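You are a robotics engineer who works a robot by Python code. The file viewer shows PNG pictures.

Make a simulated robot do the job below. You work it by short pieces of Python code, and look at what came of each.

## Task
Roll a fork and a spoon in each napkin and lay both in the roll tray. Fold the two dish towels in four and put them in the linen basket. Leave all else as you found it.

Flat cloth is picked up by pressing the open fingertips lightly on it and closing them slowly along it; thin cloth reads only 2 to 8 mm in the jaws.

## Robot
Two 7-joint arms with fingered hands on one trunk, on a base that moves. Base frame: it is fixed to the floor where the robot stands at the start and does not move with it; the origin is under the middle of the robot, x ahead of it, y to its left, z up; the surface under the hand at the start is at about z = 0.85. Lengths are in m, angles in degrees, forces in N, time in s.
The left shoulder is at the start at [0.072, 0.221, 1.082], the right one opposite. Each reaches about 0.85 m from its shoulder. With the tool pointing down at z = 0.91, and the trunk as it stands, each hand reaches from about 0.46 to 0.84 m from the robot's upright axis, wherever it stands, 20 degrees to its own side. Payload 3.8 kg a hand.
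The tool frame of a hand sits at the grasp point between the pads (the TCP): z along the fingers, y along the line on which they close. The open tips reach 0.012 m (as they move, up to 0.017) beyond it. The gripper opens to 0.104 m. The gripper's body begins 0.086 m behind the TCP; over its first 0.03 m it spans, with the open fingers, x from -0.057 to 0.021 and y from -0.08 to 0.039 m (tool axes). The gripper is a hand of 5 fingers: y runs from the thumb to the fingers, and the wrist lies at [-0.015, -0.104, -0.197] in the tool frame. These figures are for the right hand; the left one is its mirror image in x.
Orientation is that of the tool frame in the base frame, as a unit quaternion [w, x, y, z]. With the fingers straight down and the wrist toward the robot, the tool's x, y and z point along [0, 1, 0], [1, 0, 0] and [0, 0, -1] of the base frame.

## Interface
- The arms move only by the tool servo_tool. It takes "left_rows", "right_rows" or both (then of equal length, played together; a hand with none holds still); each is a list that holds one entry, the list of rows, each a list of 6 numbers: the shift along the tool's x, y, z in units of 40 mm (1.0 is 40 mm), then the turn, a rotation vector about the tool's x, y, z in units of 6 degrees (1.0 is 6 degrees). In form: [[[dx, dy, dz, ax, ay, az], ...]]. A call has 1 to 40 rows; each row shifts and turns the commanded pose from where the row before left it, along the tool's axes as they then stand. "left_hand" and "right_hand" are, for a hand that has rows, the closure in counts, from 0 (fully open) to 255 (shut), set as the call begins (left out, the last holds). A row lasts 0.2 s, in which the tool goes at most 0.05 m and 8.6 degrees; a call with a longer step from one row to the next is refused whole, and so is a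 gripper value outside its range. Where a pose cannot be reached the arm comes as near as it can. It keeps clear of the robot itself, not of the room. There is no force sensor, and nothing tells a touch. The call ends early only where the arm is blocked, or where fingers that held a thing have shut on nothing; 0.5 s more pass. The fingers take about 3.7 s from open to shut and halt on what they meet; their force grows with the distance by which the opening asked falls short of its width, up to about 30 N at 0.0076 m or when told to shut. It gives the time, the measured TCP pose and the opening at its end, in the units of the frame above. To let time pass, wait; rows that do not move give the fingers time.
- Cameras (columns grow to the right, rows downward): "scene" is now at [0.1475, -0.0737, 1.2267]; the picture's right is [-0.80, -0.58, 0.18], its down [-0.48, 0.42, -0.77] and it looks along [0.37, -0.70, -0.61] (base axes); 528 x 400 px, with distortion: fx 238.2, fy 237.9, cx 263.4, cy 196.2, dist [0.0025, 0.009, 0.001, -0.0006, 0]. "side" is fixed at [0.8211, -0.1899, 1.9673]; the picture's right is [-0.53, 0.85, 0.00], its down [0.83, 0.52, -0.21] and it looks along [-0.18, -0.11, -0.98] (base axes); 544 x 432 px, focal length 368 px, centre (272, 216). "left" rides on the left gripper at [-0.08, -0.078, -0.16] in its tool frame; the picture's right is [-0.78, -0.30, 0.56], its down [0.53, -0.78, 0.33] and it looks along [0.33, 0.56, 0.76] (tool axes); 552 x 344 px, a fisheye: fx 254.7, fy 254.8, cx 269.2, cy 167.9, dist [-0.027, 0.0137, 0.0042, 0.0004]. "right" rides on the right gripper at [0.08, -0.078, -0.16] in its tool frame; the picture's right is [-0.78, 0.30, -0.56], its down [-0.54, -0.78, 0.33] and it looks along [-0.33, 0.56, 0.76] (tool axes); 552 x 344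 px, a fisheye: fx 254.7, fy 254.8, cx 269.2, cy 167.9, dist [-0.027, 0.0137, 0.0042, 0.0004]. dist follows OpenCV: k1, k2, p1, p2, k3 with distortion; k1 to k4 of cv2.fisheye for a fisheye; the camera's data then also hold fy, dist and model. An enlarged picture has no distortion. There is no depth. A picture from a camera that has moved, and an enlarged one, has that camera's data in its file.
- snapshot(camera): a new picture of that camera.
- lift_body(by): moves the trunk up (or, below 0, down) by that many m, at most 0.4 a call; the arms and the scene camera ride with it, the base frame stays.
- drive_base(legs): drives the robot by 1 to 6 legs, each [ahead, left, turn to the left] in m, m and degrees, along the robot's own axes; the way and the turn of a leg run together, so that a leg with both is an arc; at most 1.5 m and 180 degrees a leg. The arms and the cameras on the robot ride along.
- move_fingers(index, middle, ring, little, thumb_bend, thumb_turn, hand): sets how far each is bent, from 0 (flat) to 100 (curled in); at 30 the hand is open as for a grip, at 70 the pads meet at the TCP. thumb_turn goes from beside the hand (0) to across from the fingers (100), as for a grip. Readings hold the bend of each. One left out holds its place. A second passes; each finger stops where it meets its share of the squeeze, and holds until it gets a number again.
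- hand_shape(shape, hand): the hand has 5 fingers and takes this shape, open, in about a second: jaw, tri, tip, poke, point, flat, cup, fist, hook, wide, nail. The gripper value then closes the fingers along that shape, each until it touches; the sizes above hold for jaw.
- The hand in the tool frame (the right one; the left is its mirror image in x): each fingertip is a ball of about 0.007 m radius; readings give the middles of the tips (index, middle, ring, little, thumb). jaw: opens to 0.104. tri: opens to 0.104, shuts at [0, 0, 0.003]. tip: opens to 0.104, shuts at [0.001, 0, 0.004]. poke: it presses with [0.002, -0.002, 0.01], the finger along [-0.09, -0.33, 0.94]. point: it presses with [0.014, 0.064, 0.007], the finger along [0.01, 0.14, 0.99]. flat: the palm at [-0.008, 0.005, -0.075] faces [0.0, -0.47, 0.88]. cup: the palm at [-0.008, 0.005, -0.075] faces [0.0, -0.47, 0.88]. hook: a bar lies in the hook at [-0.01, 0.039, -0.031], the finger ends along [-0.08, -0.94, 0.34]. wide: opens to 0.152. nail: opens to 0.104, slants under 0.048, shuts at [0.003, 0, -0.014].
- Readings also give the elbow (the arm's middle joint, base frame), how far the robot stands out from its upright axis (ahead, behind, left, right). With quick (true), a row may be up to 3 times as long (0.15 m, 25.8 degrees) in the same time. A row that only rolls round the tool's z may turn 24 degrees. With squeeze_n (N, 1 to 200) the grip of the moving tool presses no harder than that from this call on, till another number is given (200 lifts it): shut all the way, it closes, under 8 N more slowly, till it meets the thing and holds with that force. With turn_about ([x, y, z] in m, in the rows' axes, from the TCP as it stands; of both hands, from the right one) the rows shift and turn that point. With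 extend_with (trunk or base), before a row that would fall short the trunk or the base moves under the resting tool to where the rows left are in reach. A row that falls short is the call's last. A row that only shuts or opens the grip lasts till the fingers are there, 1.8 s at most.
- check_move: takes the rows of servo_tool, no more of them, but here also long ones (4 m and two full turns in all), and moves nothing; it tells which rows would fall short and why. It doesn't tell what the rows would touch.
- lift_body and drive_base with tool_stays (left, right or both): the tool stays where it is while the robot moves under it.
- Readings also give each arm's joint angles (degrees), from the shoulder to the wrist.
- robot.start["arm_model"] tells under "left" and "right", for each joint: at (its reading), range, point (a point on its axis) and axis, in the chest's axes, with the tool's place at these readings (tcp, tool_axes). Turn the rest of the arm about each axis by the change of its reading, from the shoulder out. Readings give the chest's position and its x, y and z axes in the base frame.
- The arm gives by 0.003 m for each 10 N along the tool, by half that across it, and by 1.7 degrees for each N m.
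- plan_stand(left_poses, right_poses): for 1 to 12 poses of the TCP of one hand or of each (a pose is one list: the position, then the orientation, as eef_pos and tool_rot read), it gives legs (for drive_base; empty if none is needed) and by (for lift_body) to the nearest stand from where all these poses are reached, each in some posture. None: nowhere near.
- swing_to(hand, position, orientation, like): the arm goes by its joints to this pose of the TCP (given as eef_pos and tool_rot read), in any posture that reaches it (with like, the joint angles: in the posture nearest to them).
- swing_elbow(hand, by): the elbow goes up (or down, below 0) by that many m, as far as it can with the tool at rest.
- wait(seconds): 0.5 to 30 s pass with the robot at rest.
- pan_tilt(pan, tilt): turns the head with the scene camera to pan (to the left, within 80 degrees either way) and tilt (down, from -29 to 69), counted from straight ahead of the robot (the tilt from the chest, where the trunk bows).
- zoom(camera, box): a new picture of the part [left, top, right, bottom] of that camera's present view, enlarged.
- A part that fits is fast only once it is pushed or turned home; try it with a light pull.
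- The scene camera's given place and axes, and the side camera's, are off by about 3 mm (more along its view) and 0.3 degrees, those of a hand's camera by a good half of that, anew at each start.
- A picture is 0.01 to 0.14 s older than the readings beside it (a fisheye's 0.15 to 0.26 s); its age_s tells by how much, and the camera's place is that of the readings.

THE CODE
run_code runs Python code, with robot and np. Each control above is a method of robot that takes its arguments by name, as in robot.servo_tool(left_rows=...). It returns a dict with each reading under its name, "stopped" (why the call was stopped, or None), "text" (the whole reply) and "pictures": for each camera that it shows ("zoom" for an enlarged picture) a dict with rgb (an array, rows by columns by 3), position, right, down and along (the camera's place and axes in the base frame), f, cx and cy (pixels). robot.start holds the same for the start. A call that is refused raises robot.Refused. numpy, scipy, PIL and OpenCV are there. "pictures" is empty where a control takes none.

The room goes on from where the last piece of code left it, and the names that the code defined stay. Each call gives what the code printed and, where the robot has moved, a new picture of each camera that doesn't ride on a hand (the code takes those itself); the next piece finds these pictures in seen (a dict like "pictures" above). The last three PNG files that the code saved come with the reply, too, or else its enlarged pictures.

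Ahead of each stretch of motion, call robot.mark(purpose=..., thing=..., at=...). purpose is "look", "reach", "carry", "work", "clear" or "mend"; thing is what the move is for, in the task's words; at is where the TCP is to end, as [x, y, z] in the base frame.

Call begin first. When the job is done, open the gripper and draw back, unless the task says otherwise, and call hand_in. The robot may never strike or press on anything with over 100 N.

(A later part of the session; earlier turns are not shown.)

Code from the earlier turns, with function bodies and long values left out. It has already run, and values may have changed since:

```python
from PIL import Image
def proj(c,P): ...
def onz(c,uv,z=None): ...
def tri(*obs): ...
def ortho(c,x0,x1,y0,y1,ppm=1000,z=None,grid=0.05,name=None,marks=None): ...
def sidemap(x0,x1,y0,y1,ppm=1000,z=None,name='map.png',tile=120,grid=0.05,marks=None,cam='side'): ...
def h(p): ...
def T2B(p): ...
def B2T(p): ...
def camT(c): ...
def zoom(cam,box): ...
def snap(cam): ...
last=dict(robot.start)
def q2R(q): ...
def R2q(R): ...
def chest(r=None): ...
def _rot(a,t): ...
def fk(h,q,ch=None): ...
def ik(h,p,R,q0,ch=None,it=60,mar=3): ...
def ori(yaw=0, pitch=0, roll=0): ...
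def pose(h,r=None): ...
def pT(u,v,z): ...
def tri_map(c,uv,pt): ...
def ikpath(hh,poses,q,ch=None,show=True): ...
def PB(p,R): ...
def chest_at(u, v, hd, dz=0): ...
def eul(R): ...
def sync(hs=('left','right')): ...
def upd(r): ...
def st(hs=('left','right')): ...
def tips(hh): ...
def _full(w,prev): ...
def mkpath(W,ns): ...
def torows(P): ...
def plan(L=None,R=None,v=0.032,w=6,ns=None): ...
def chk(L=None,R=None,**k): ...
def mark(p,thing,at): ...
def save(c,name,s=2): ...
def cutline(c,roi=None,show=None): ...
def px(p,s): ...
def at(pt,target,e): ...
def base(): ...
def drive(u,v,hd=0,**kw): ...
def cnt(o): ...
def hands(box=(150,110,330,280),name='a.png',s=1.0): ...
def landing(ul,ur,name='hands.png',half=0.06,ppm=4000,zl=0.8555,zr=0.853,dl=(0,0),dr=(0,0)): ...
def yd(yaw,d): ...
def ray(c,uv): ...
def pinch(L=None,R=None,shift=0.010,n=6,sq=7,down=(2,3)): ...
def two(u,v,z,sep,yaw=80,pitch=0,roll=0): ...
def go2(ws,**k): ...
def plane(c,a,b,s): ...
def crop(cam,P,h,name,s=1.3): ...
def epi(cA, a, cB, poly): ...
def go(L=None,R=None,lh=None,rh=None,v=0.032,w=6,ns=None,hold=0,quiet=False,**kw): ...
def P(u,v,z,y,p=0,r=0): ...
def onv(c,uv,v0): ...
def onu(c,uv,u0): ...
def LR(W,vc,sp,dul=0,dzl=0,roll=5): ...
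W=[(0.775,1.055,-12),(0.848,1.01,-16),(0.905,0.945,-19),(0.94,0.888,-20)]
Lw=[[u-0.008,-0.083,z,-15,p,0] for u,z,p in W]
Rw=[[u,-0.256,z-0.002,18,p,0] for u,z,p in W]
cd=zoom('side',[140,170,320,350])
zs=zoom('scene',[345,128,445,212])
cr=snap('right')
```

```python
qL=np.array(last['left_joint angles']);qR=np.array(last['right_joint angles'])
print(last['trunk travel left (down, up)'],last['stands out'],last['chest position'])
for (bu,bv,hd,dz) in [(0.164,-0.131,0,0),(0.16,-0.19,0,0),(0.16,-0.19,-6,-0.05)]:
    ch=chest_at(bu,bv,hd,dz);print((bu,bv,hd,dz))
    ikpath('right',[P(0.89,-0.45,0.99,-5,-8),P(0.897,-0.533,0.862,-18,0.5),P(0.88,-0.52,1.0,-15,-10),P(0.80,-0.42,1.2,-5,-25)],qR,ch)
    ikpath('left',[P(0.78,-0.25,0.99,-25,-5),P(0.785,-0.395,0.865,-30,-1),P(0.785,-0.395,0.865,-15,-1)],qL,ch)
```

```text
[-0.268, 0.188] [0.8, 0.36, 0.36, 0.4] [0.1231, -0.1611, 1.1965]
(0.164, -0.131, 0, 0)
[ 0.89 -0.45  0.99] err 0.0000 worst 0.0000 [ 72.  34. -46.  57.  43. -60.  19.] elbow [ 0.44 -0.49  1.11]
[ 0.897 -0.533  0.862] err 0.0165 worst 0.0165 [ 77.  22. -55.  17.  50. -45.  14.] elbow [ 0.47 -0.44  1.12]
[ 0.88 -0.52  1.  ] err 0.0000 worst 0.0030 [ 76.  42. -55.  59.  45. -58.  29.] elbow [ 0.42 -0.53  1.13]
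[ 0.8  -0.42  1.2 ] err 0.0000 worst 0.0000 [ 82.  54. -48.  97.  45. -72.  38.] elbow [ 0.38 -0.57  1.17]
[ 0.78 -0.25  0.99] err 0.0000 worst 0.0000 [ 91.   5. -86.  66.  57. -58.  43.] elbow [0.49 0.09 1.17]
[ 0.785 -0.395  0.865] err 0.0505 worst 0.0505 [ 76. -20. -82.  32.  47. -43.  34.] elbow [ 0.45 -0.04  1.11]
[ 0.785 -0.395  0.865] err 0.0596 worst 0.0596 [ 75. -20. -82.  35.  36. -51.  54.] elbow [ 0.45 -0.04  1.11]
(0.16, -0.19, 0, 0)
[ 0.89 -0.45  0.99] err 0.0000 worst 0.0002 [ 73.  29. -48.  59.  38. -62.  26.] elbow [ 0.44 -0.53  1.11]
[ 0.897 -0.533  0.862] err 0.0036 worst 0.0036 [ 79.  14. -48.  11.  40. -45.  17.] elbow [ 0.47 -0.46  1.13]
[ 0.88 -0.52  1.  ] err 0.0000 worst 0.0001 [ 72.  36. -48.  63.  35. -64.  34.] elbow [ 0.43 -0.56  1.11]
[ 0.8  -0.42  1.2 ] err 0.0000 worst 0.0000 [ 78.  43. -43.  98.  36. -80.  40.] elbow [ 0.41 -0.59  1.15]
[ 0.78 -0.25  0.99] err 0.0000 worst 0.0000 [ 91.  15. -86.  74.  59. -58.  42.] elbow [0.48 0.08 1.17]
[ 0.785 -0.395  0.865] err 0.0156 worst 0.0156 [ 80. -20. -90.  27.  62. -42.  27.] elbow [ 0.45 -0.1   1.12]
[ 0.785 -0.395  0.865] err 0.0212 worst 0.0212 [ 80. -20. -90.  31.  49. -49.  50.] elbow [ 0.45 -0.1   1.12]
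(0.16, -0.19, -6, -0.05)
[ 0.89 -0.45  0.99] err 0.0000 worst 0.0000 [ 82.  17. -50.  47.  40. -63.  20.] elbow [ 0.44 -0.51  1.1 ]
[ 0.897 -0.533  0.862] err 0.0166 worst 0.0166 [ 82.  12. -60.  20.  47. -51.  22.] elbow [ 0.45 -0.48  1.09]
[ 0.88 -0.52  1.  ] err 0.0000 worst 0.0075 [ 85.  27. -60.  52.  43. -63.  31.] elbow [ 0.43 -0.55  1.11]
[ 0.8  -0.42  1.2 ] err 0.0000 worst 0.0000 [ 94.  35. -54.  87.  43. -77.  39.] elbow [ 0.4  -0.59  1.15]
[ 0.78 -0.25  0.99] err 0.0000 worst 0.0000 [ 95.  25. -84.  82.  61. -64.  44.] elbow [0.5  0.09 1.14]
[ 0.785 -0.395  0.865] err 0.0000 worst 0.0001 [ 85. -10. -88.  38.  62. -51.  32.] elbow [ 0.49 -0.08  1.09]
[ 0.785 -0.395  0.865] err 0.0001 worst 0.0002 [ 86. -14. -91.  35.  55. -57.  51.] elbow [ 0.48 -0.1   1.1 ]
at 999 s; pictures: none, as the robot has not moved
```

```python
for (bu,bv,hd,dz) in [(0.162,-0.19,-2.5,-0.08),(0.162,-0.2,-1,-0.09)]:
    ch=chest_at(bu,bv,hd,dz);print((bu,bv,hd,dz))
    ikpath('right',[P(0.89,-0.45,0.99,-5,-8),P(0.897,-0.533,0.862,-18,0.5),P(0.88,-0.52,1.0,-15,-10),P(0.86,-0.47,1.15,-5,-20)],qR,ch)
    ikpath('left',[P(0.78,-0.25,0.99,-25,-5),P(0.785,-0.40,0.865,-35,-1),P(0.785,-0.40,0.865,-15,-1),P(0.785,-0.41,0.865,-55,-1)],qL,ch)
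zs=zoom('scene',[350,150,392,190]);save(zs,'a.png',2)
```

```text
(0.162, -0.19, -2.5, -0.08)
[ 0.89 -0.45  0.99] err 0.0000 worst 0.0000 [ 82.  24. -48.  54.  41. -69.  22.] elbow [ 0.45 -0.52  1.07]
[ 0.897 -0.533  0.862] err 0.0002 worst 0.0002 [ 85.  13. -49.  16.  40. -55.  17.] elbow [ 0.47 -0.47  1.08]
[ 0.88 -0.52  1.  ] err 0.0000 worst 0.0001 [ 82.  31. -48.  58.  37. -70.  29.] elbow [ 0.44 -0.55  1.07]
[ 0.86 -0.47  1.15] err 0.0000 worst 0.0000 [ 90.  31. -45.  68.  41. -75.  24.] elbow [ 0.44 -0.56  1.11]
[ 0.78 -0.25  0.99] err 0.0000 worst 0.0000 [ 98.  19. -82.  77.  64. -65.  40.] elbow [0.49 0.08 1.13]
[ 0.785 -0.4    0.865] err 0.0001 worst 0.0001 [ 88. -19. -84.  27.  69. -51.  17.] elbow [ 0.46 -0.1   1.08]
[ 0.785 -0.4    0.865] err 0.0048 worst 0.0048 [ 89. -20. -90.  30.  58. -57.  47.] elbow [ 0.46 -0.11  1.08]
[ 0.785 -0.41   0.865] err 0.0105 worst 0.0105 [ 90. -20. -90.  19.  97. -47. -17.] elbow [ 0.46 -0.11  1.09]
(0.162, -0.2, -1, -0.09)
[ 0.89 -0.45  0.99] err 0.0000 worst 0.0000 [ 83.  25. -48.  57.  40. -71.  24.] elbow [ 0.46 -0.53  1.06]
[ 0.897 -0.533  0.862] err 0.0001 worst 0.0001 [ 81.  20. -49.  30.  39. -61.  23.] elbow [ 0.47 -0.5   1.05]
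[ 0.88 -0.52  1.  ] err 0.0000 worst 0.0000 [ 82.  32. -47.  61.  37. -72.  30.] elbow [ 0.44 -0.56  1.06]
[ 0.86 -0.47  1.15] err 0.0000 worst 0.0000 [ 91.  32. -44.  69.  41. -77.  25.] elbow [ 0.44 -0.56  1.1 ]
[ 0.78 -0.25  0.99] err 0.0000 worst 0.0000 [ 98.  18. -82.  76.  66. -65.  38.] elbow [0.49 0.08 1.12]
[ 0.785 -0.4    0.865] err 0.0002 worst 0.0002 [ 89. -18. -84.  28.  70. -51.  17.] elbow [ 0.46 -0.1   1.07]
[ 0.785 -0.4    0.865] err 0.0042 worst 0.0042 [ 90. -20. -90.  31.  59. -58.  46.] elbow [ 0.46 -0.11  1.08]
[ 0.785 -0.41   0.865] err 0.0103 worst 0.0103 [ 91. -20. -90.  20.  98. -48. -17.] elbow [ 0.46 -0.11  1.08]
at 999 s; pictures: a.png
```

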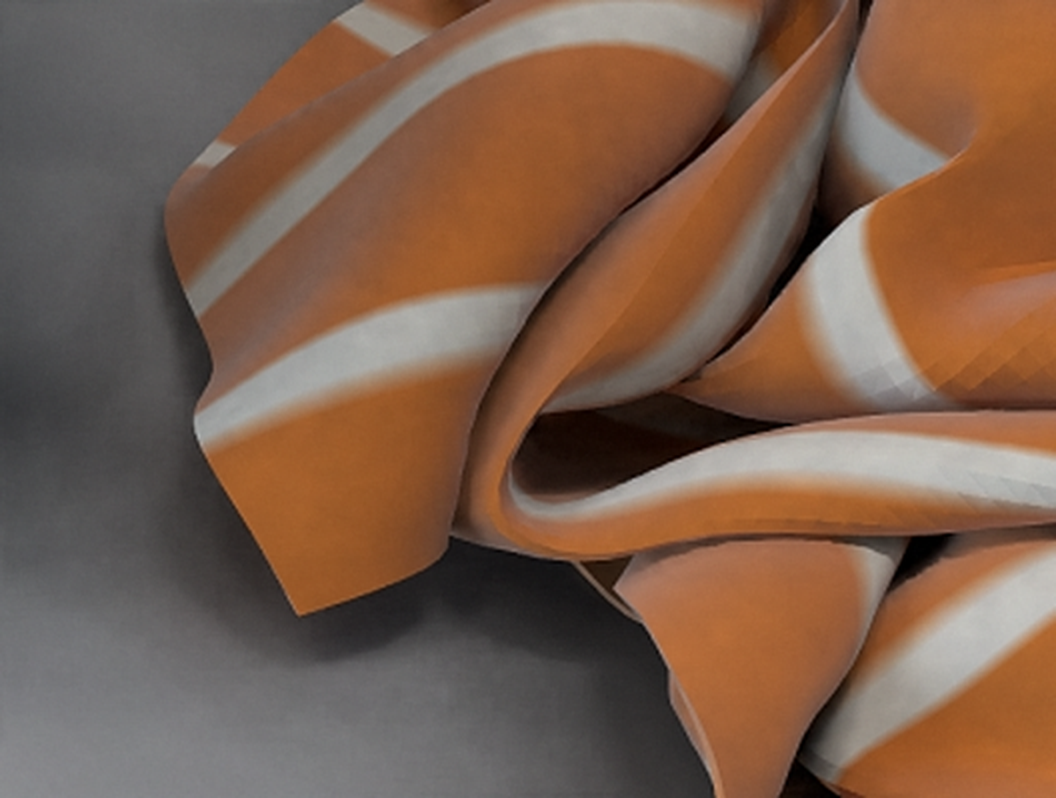

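```python
zs0=zs
mark('reach','orange dish towel',(0.78,-0.40,0.875))
drive(0.160,-0.197,-2)
upd(robot.lift_body(by=-0.08,tool_stays='both'));sync()
go(L=[[0.80,-0.19,0.985,-22,-22,0],[0.73,-0.27,0.96,-35,-30,0]],R=[[0.895,-0.47,1.0,-5,-10,0],[0.893,-0.53,0.985,-15,-5,0]],rh=cnt(0.03),lh=cnt(0.03))
sidemap(0.64,1.0,-0.65,-0.30,3000,0.86,'a.png',tile=80)
zs=zoom('scene',[300,140,400,215]);save(zs,'b.png',2)
cl=snap('left');cr=snap('right');Image.fromarray(np.vstack([cl['rgb'],cr['rgb']])).resize((828,1032),Image.LANCZOS).save('c.png')
```

```text
base [ 0.152 -0.197 -2.2  ]
left t=1000.7 [ 0.8952 -0.1674  0.9878] [-15.4 -16.    0.2] d [0. 0. 0.] open 0.0355 tri q [ 89  20 -86  59  52 -43  41] elb [0.49 0.08 1.16]
right t=1000.7 [ 0.892  -0.3664  0.9839] [ 11.4 -16.   -0.3] d [0. 0. 0.] open 0.0347 tri q [ 70  24 -50  62  42 -51  16] elb [ 0.44 -0.52  1.09]
left t=1005.2 [ 0.7304 -0.2695  0.9587] [-34.7 -30.2   0. ] d [ 0.4  0.5 -1.3] open 0.0302 tri q [ 90  36 -83 112  26 -49  63] elb [0.48 0.16 1.06]
right t=1005.2 [ 0.8938 -0.5299  0.9823] [-15.1  -4.9  -0. ] d [ 0.8  0.1 -2.7] open 0.0321 tri q [ 86  30 -44  56  37 -74  26] elb [ 0.46 -0.55  1.06]
at 1005 s; pictures: scene, side, a.png, b.png, c.png
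```

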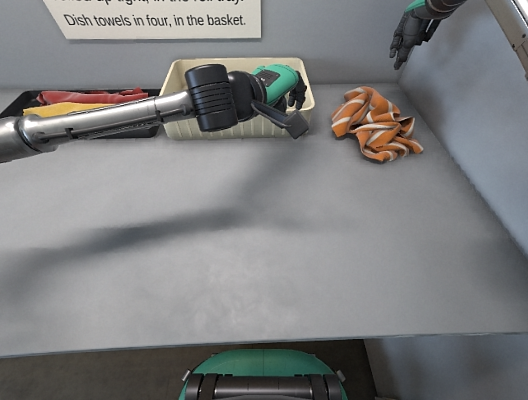

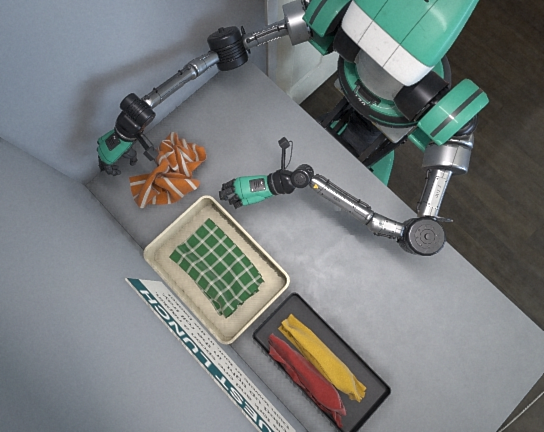

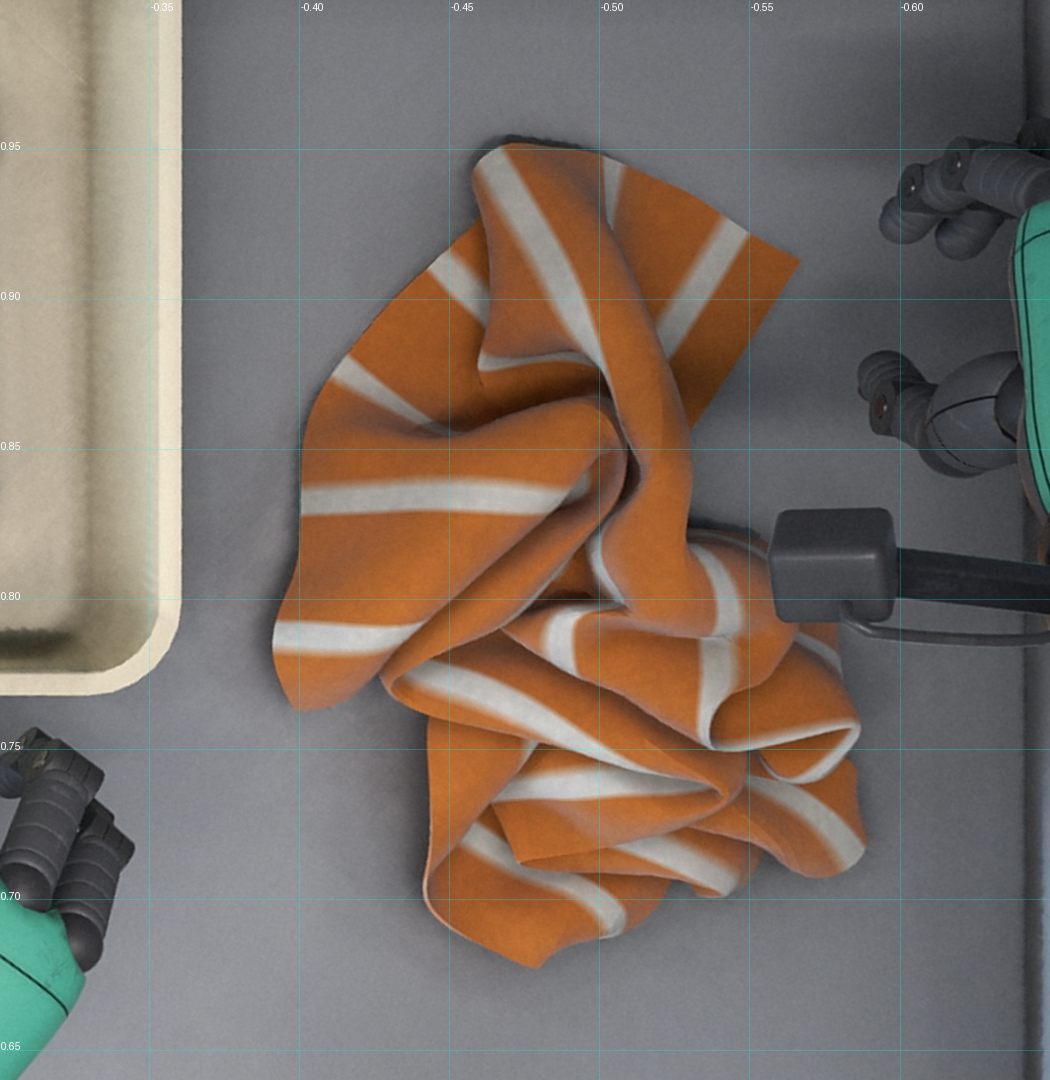

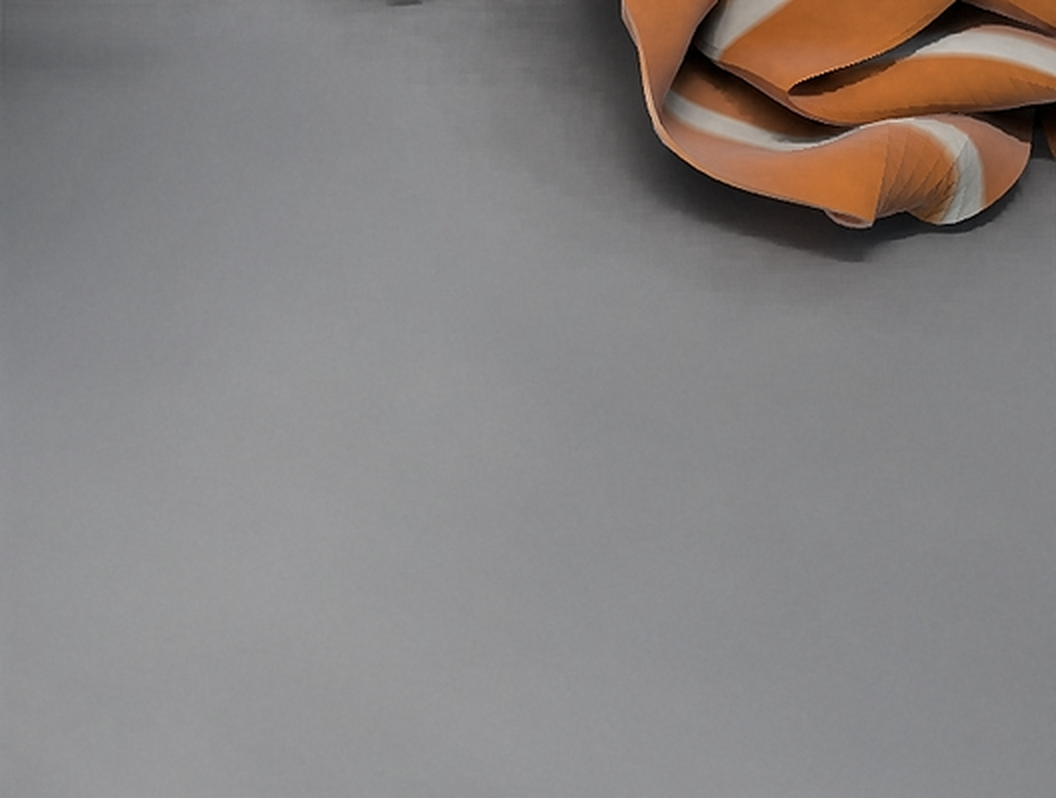

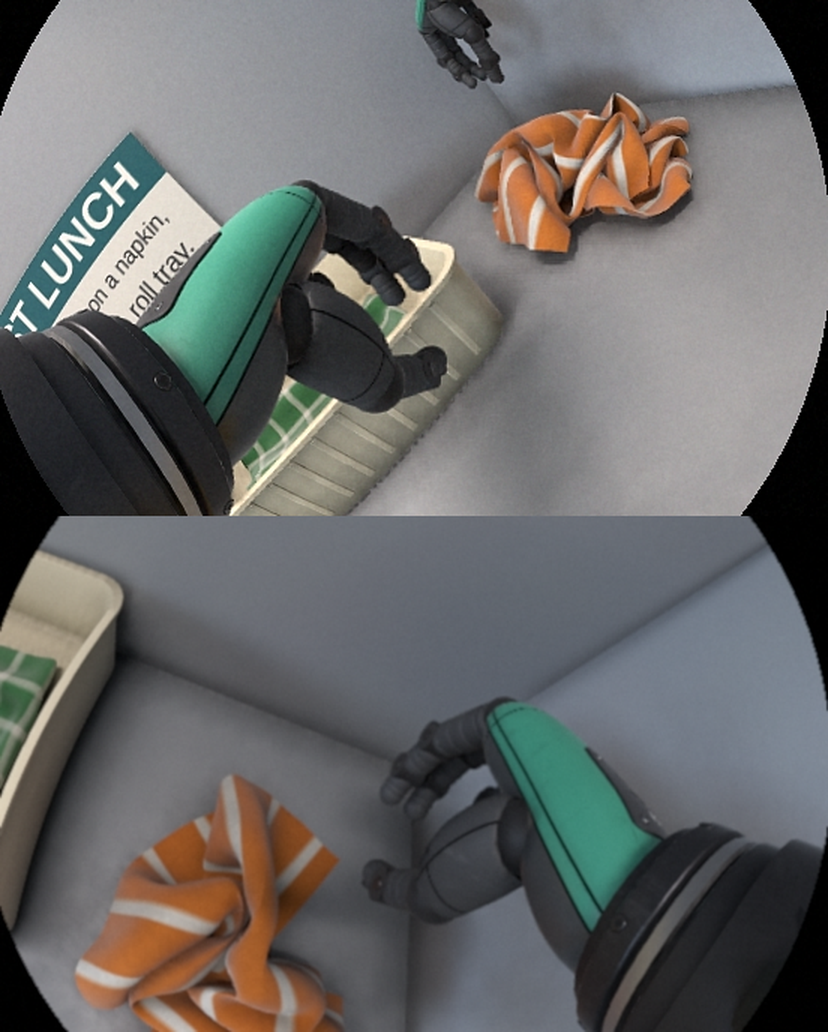

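```python
zl=zoom('left',[310,85,410,185]);save(zl,'a.png',1.8)
cd=zoom('side',[170,165,215,202]);save(cd,'b.png',1.8)
zs=zoom('scene',[322,100,372,148]);save(zs,'c.png',1.8)
print(last['chest position'],last['chest axes'],last['stands out'],last['trunk travel left (down, up)'])
```

```text
[0.129, -0.2307, 1.1141] [[0.9457, -0.2658, -0.1872], [0.2706, 0.9627, 0.0], [0.1802, -0.0507, 0.9823]] [0.81, 0.36, 0.43, 0.42] [-0.188, 0.268]
at 1005 s; pictures: a.png, b.png, c.png
```

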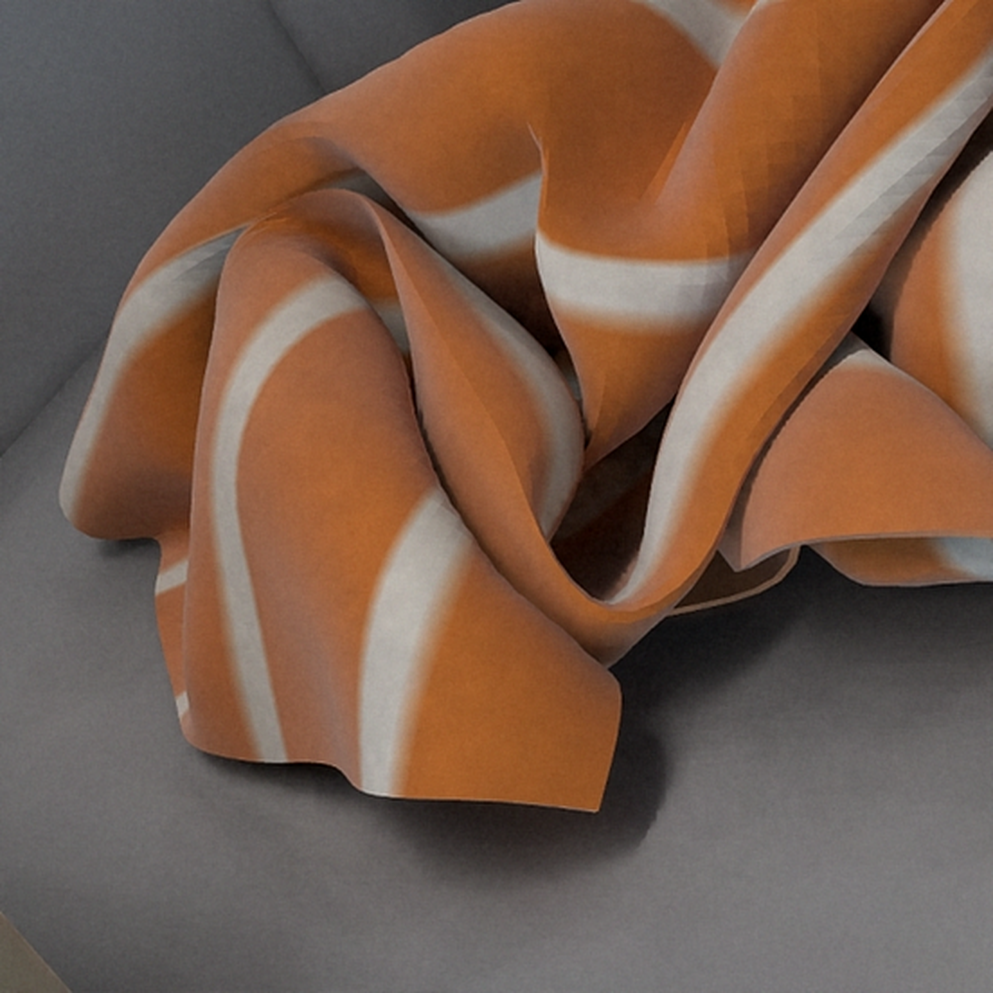

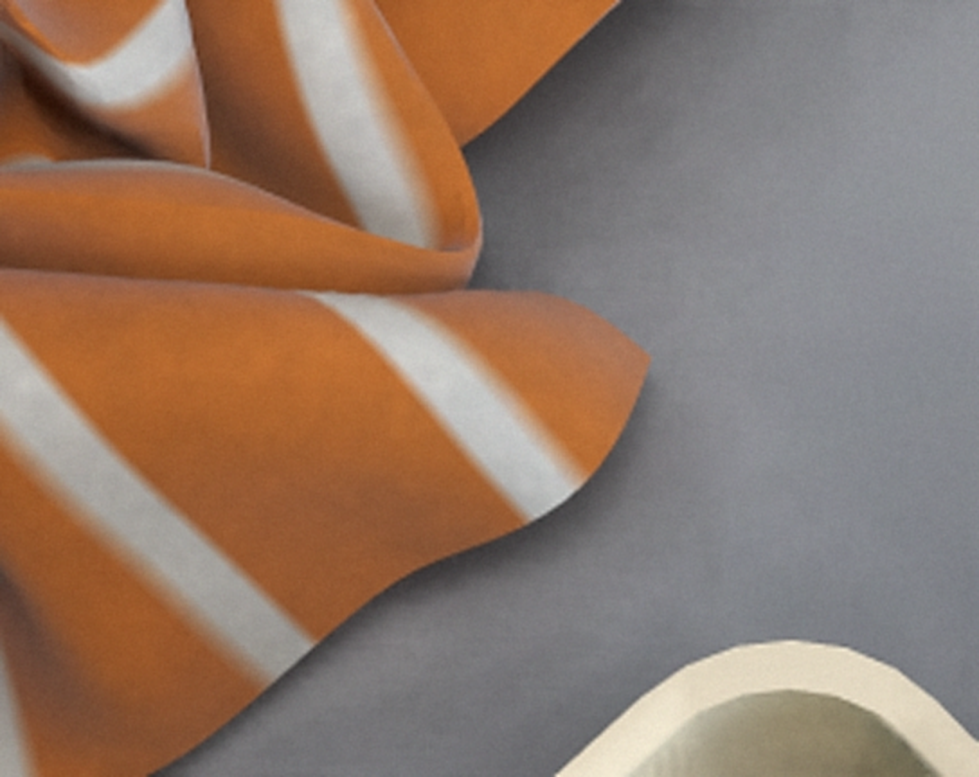

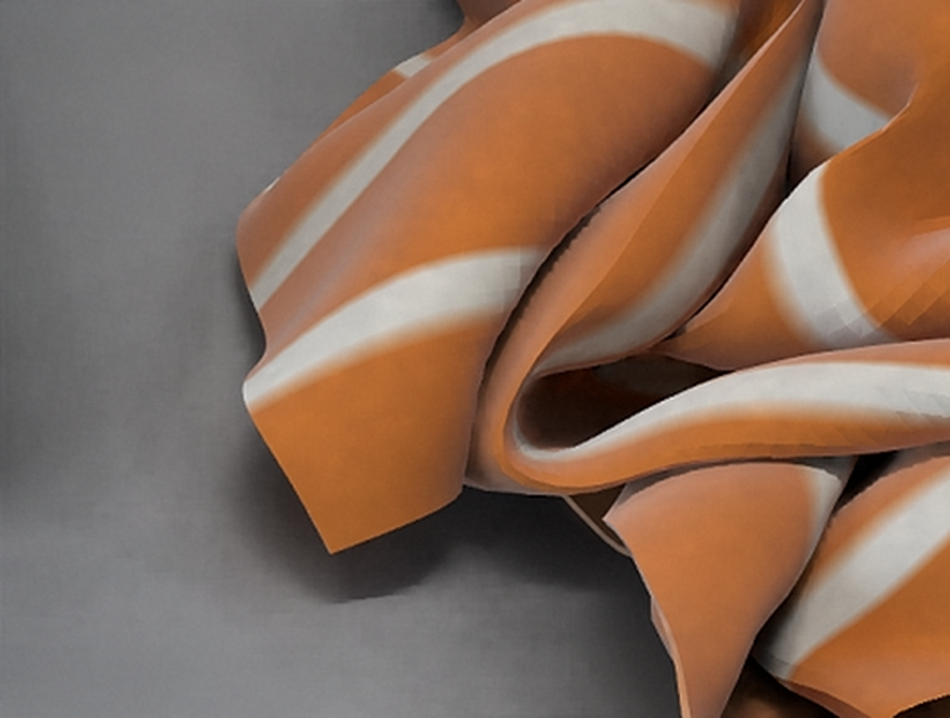

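```python
S=1.8
for n,a,b,c in [('tip',(598,811),(651,357),(331,553)),('stripe near',(400,796),(585,483),(249,407)),('stripe far',(362,792),(528,522),(244,386)),('right bend',(621,688),(553,295),(462,490)),('stripe2',(272,762),(292,662),(255,298))]:
    print(n,tri((zl,px(a,S)),(cd,px(b,S))),tri((zs,px(c,S)),(cd,px(b,S))))
print(epi(cd,px((440,320),S),zl,[px(p,S) for p in [(400,796),(410,700),(440,610),(475,545)]]),epi(cd,px((510,405),S),zl,[px(p,S) for p in [(400,796),(410,700),(440,610),(475,545)]]))
```

```text
tip (array([ 0.76330318, -0.39594224,  0.86835863]), array([0.0006, 0.0006])) (array([ 0.76340798, -0.3955368 ,  0.86498401]), array([0.001, 0.001]))
stripe near (array([ 0.78385168, -0.38446826,  0.8800763 ]), array([0.0009, 0.0009])) (array([ 0.78408508, -0.38362956,  0.87771446]), array([0.0007, 0.0007]))
stripe far (array([ 0.79379515, -0.38617699,  0.87810078]), array([0.0005, 0.0005])) (array([ 0.79389605, -0.38594018,  0.87448688]), array([0.001, 0.001]))
right bend (array([ 0.76724522, -0.41186167,  0.87489699]), array([0.0017, 0.0017])) (array([ 0.76749437, -0.41267521,  0.87282345]), array([0.0016, 0.0016]))
stripe2 (array([ 0.83243829, -0.39855163,  0.86664014]), array([0.0004, 0.0004])) (array([ 0.83260613, -0.3984861 ,  0.86348304]), array([0.0007, 0.0007]))
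[array([ 0.7836, -0.4108,  0.896 ])] [array([ 0.7845, -0.3967,  0.8891])]
at 1005 s; pictures: none, as the robot has not moved
```

```python
qL=np.array(last['left_joint angles'])
for yw in (-10,-20):
    ikpath('left',[P(0.73,-0.37,0.91,yw,-42),P(0.80,-0.408,0.884,yw,-42),P(0.783,-0.403,0.887,yw,-42)],qL)
chk(L=[[0.725,-0.365,0.925,-20,-40,0],[0.745,-0.392,0.889,-15,-42,0],[0.80,-0.408,0.884]])
print(np.array(last['left_fingertips']))
```

```text
[ 0.73 -0.37  0.91] err 0.0000 worst 0.0000 [ 78.   5. -88.  93. -11. -80.  87.] elbow [0.5  0.01 0.99]
[ 0.8   -0.408  0.884] err 0.0000 worst 0.0000 [ 79.  -6. -88.  67. -12. -65.  90.] elbow [ 0.49 -0.05  1.  ]
[ 0.783 -0.403  0.887] err 0.0000 worst 0.0000 [ 78.  -4. -89.  73. -12. -69.  90.] elbow [ 0.49 -0.04  1.  ]
[ 0.73 -0.37  0.91] err 0.0000 worst 0.0000 [ 77.  11. -87.  97. -11. -68.  84.] elbow [0.5  0.04 0.99]
[ 0.8   -0.408  0.884] err 0.0000 worst 0.0000 [ 78.   0. -87.  72. -12. -55.  87.] elbow [ 0.5  -0.01  1.  ]
[ 0.783 -0.403  0.887] err 0.0000 worst 0.0000 [ 78.   2. -87.  78. -12. -58.  87.] elbow [ 0.5  -0.    0.99]
rows 8
every row is in reach
left fingertips at the last pose, as now bent (base frame): [[0.697, -0.599, 0.894], [0.705, -0.583, 0.895], [0.659, -0.54, 0.918], [0.66, -0.527, 0.923], [0.671, -0.575, 0.865]]
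[[-0.0094  0.0211  0.0047]
 [ 0.0095  0.0219  0.0034]
 [ 0.0247 -0.0066 -0.0551]
 [ 0.0378 -0.0083 -0.0624]
 [ 0.0008 -0.0233  0.0032]]
at 1005 s; pictures: scene, side
```

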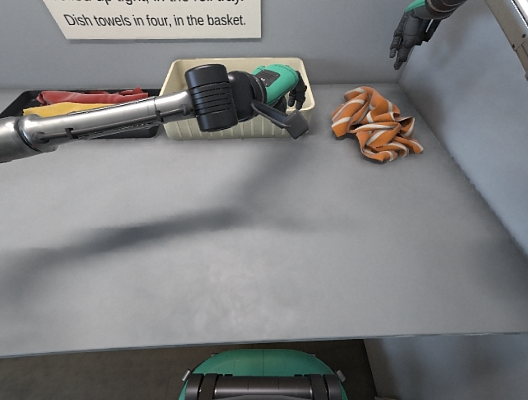

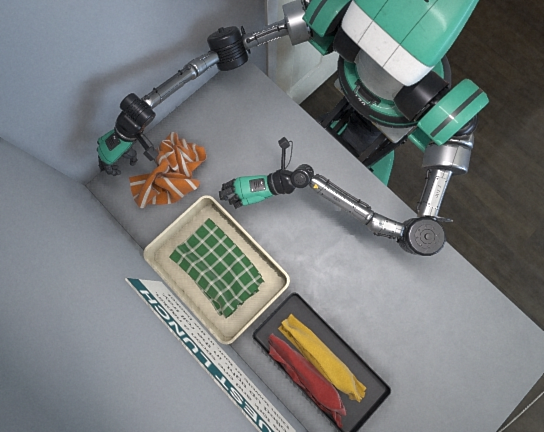

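```python
go(L=[[0.722,-0.36,0.93,-15,-38,0],[0.745,-0.398,0.895,-6,-42,0],[0.768,-0.402,0.888]],lh=cnt(0.05),ns=[4,3,2])
z=zoom('left',[210,120,380,290]);save(z,'a.png',1.7)
cd=zoom('side',[165,155,235,215]);save(cd,'b.png',1.7)
print(tips('left').round(4))
```

```text
left t=1007.5 [ 0.7679 -0.4017  0.8869] [ -6.2 -42.1   0.1] d [-0.1  0.3 -1.1] open 0.0489 tri q [ 78  -6 -90  73 -12 -76  91] elb [ 0.49 -0.04  1.  ]
[[ 0.7941 -0.414   0.9054]
 [ 0.7939 -0.3958  0.905 ]
 [ 0.7289 -0.3727  0.9234]
 [ 0.7242 -0.359   0.9277]
 [ 0.747  -0.3994  0.8637]]
at 1007 s; pictures: scene, side, a.png, b.png
```

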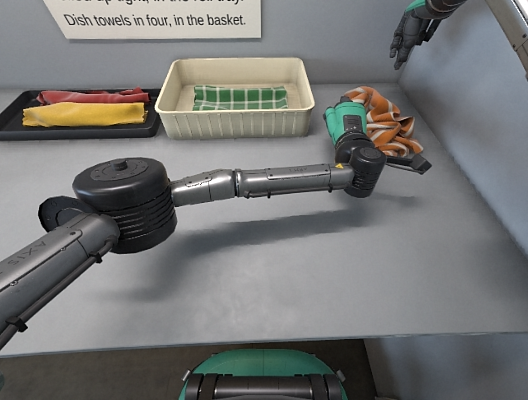

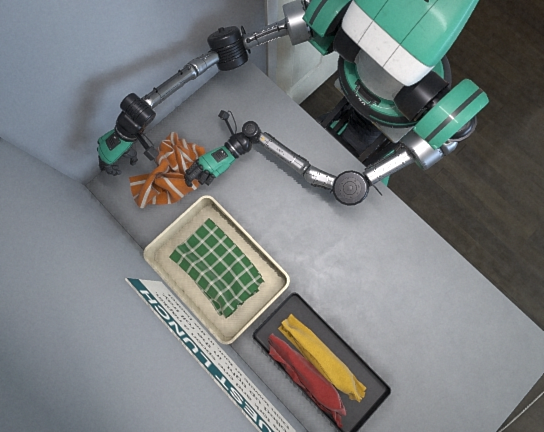

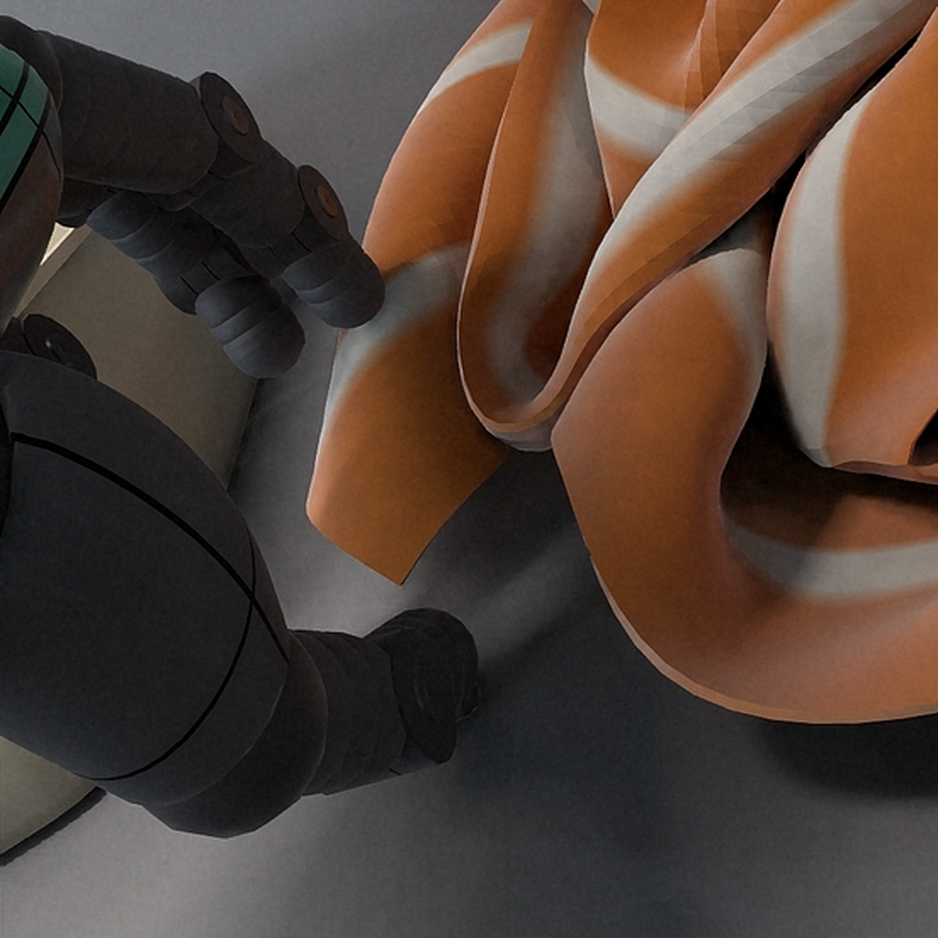

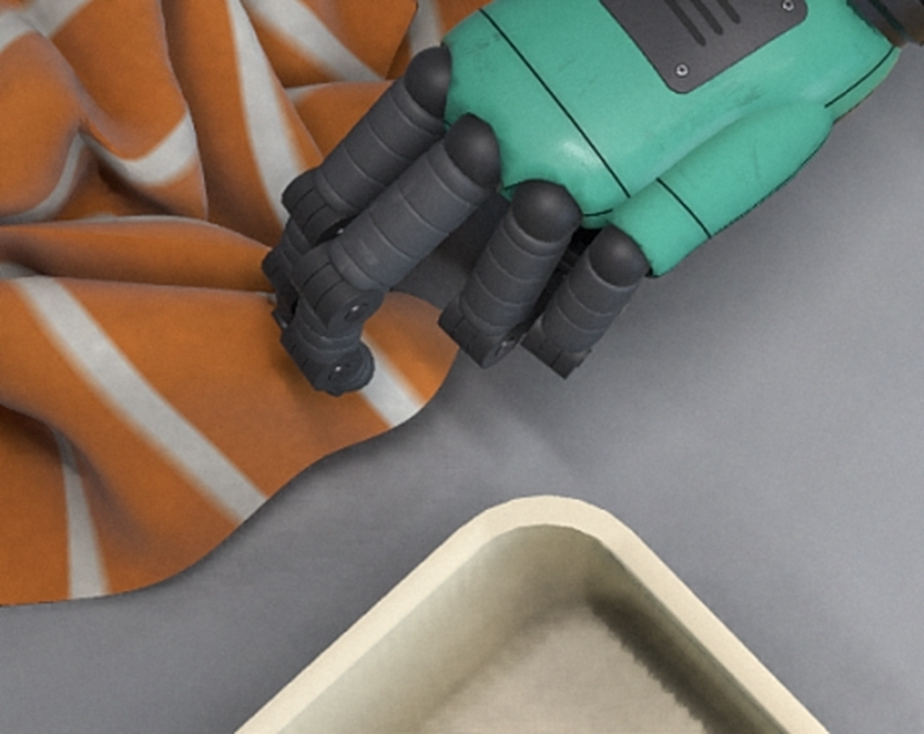

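```python
p0=np.array([0.7633,-0.3959,0.8684]);uv=proj(cd,[p0])[0]
r_=tri((z,px((403,584),1.7)),(cd,uv));print(r_)
print((proj(z,tips('left')[[0,1,4]])*1.7).round(0))
```

```text
(array([ 0.76380991, -0.39843632,  0.86548929]), array([0.0017, 0.0017]))
[[332. 285.]
 [252. 344.]
 [409. 663.]]
at 1007 s; pictures: none, as the robot has not moved
```

```python
go(L=[[0.772,-0.406,0.8845],[0.799,-0.407,0.8845]],ns=[1,3])
z=zoom('left',[210,120,380,290]);save(z,'a.png',1.7)
cd=zoom('side',[165,155,235,215]);save(cd,'b.png',1.7)
print(tips('left').round(4))
```

```text
left t=1008.7 [ 0.7972 -0.4071  0.8873] [ -6.2 -42.    0. ] d [-1.8 -0.1  2.8] open 0.0498 tri q [ 80  -9 -89  64 -11 -70  92] elb [ 0.49 -0.06  1.  ]
[[ 0.8233 -0.4195  0.9058]
 [ 0.8232 -0.4013  0.9054]
 [ 0.7583 -0.3781  0.9238]
 [ 0.7536 -0.3644  0.9281]
 [ 0.7761 -0.4054  0.8645]]
at 1009 s; pictures: scene, side, a.png, b.png
```

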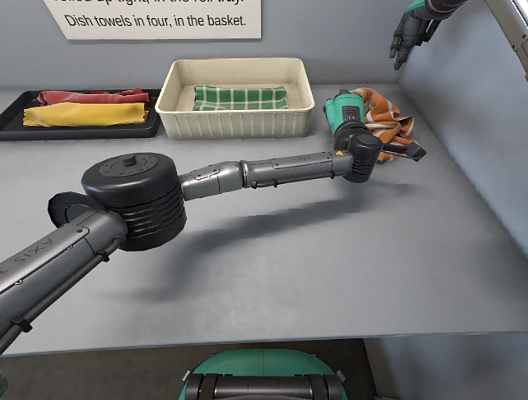

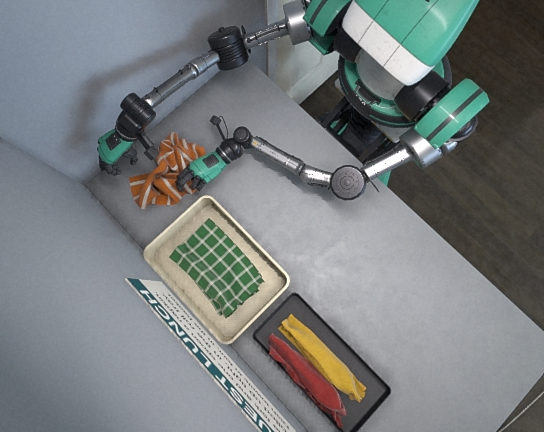

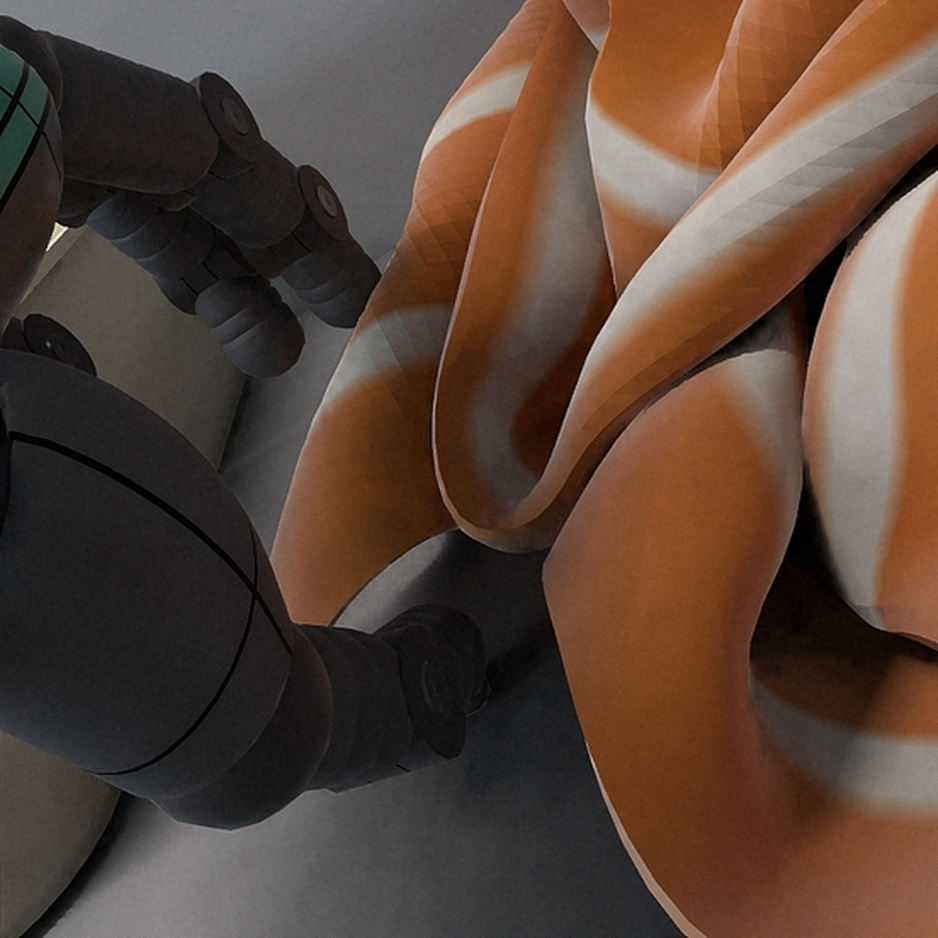

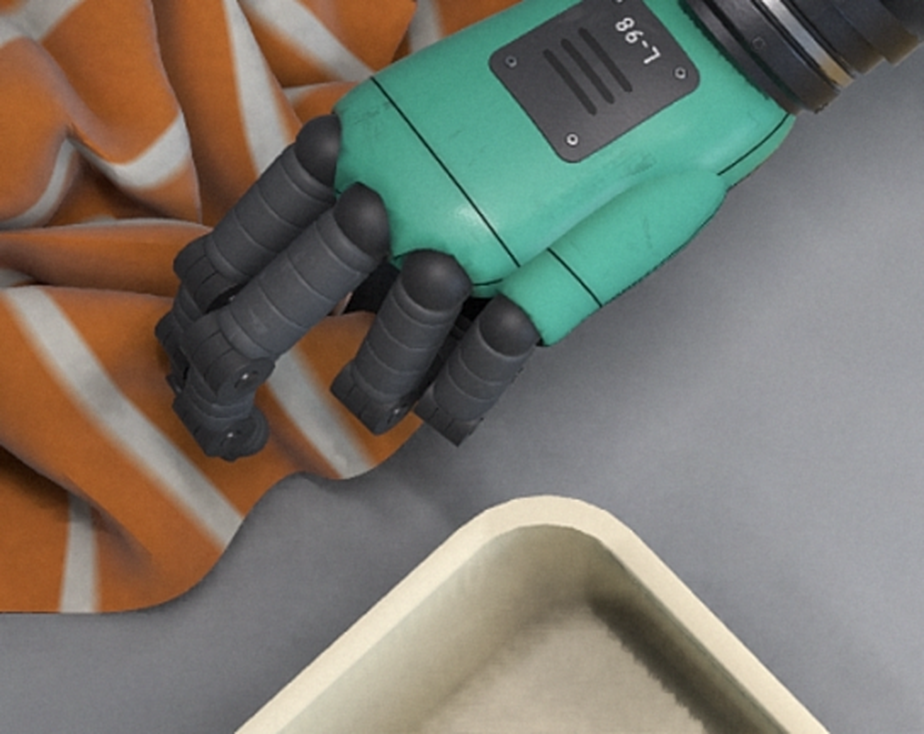

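```python
S=1.7
poly=[px(p,S) for p in [(330,625),(355,595),(385,567),(420,542),(455,530)]]
for a in [(372,312),(352,314),(330,325)]: print(a,epi(cd,px(a,S),z,poly))
poly2=[px(p,S) for p in [(325,415),(350,388),(390,368),(440,362)]]
for a in [(372,472),(345,425),(310,375)]: print(a,epi(cd,px(a,S),z,poly2))
print(onz(cd,px((372,472),S),0.88),onz(cd,px((418,428),S),0.868))
zs=zoom('scene',[310,85,400,160]);save(zs,'a.png',2)
zr=zoom('right',[0,200,200,344]);save(zr,'b.png',1.7)
```

```text
(372, 312) [array([ 0.7777, -0.4116,  0.8785])]
(352, 314) [array([ 0.7816, -0.4153,  0.8769])]
(330, 325) [array([ 0.7873, -0.4185,  0.8731])]
(372, 472) []
(345, 425) []
(310, 375) []
[ 0.80568751 -0.37984393  0.88      ] [ 0.78924024 -0.38456097  0.868     ]
at 1009 s; pictures: a.png, b.png
```

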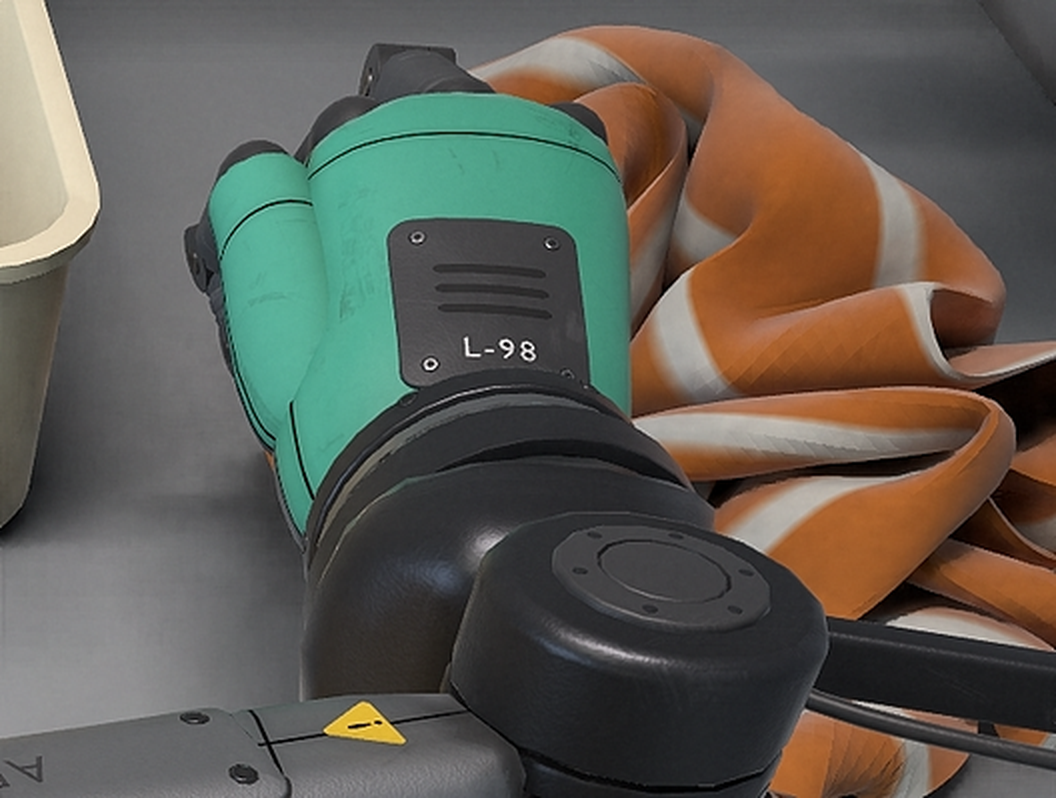

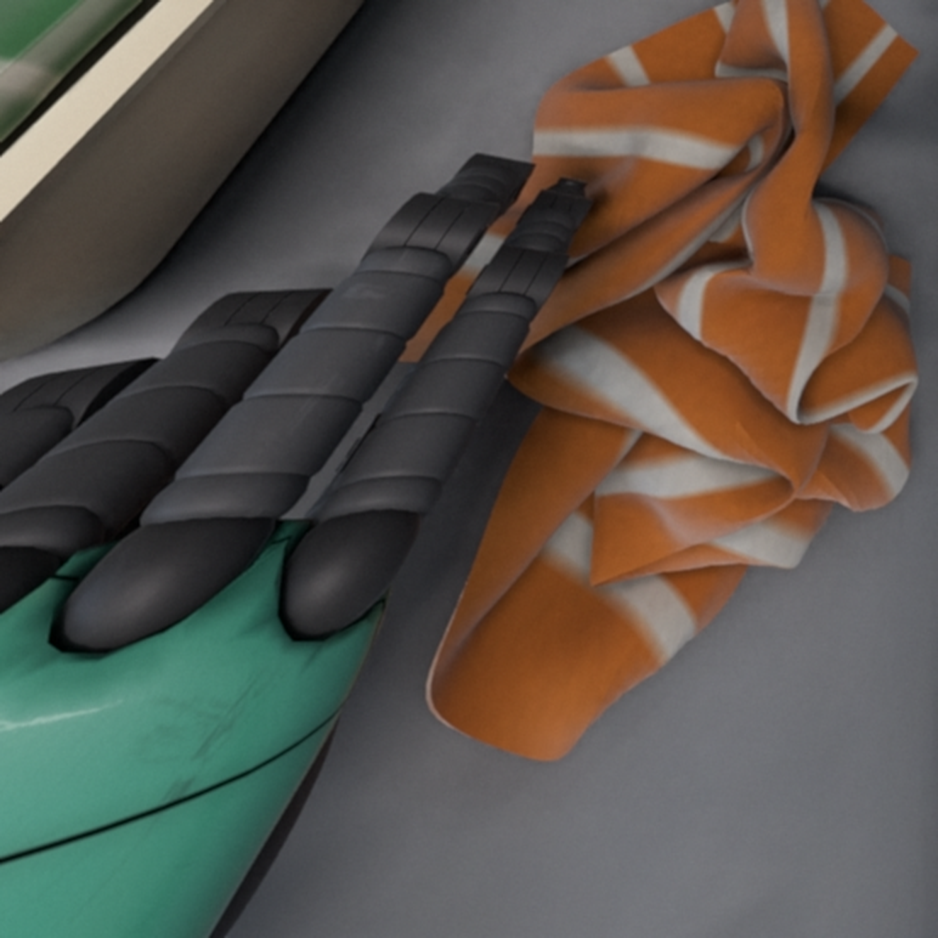

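```python
go(L=[[0.803,-0.404,0.8855],[0.793,-0.401,0.886],[]],lh=255,squeeze_n=20,ns=[2,6,2])
z=zoom('left',[210,120,380,290]);save(z,'a.png',1.7)
cd=zoom('side',[165,155,235,215]);save(cd,'b.png',1.7)
```

```text
left t=1011.4 [ 0.7941 -0.4006  0.8833] [ -6.2 -42.1   0.1] d [ 1.1  0.4 -2.7] open 0.0 tri q [ 79  -7 -90  67 -12 -71  92] elb [ 0.49 -0.05  1.  ]
at 1012 s; pictures: scene, side, a.png, b.png
```

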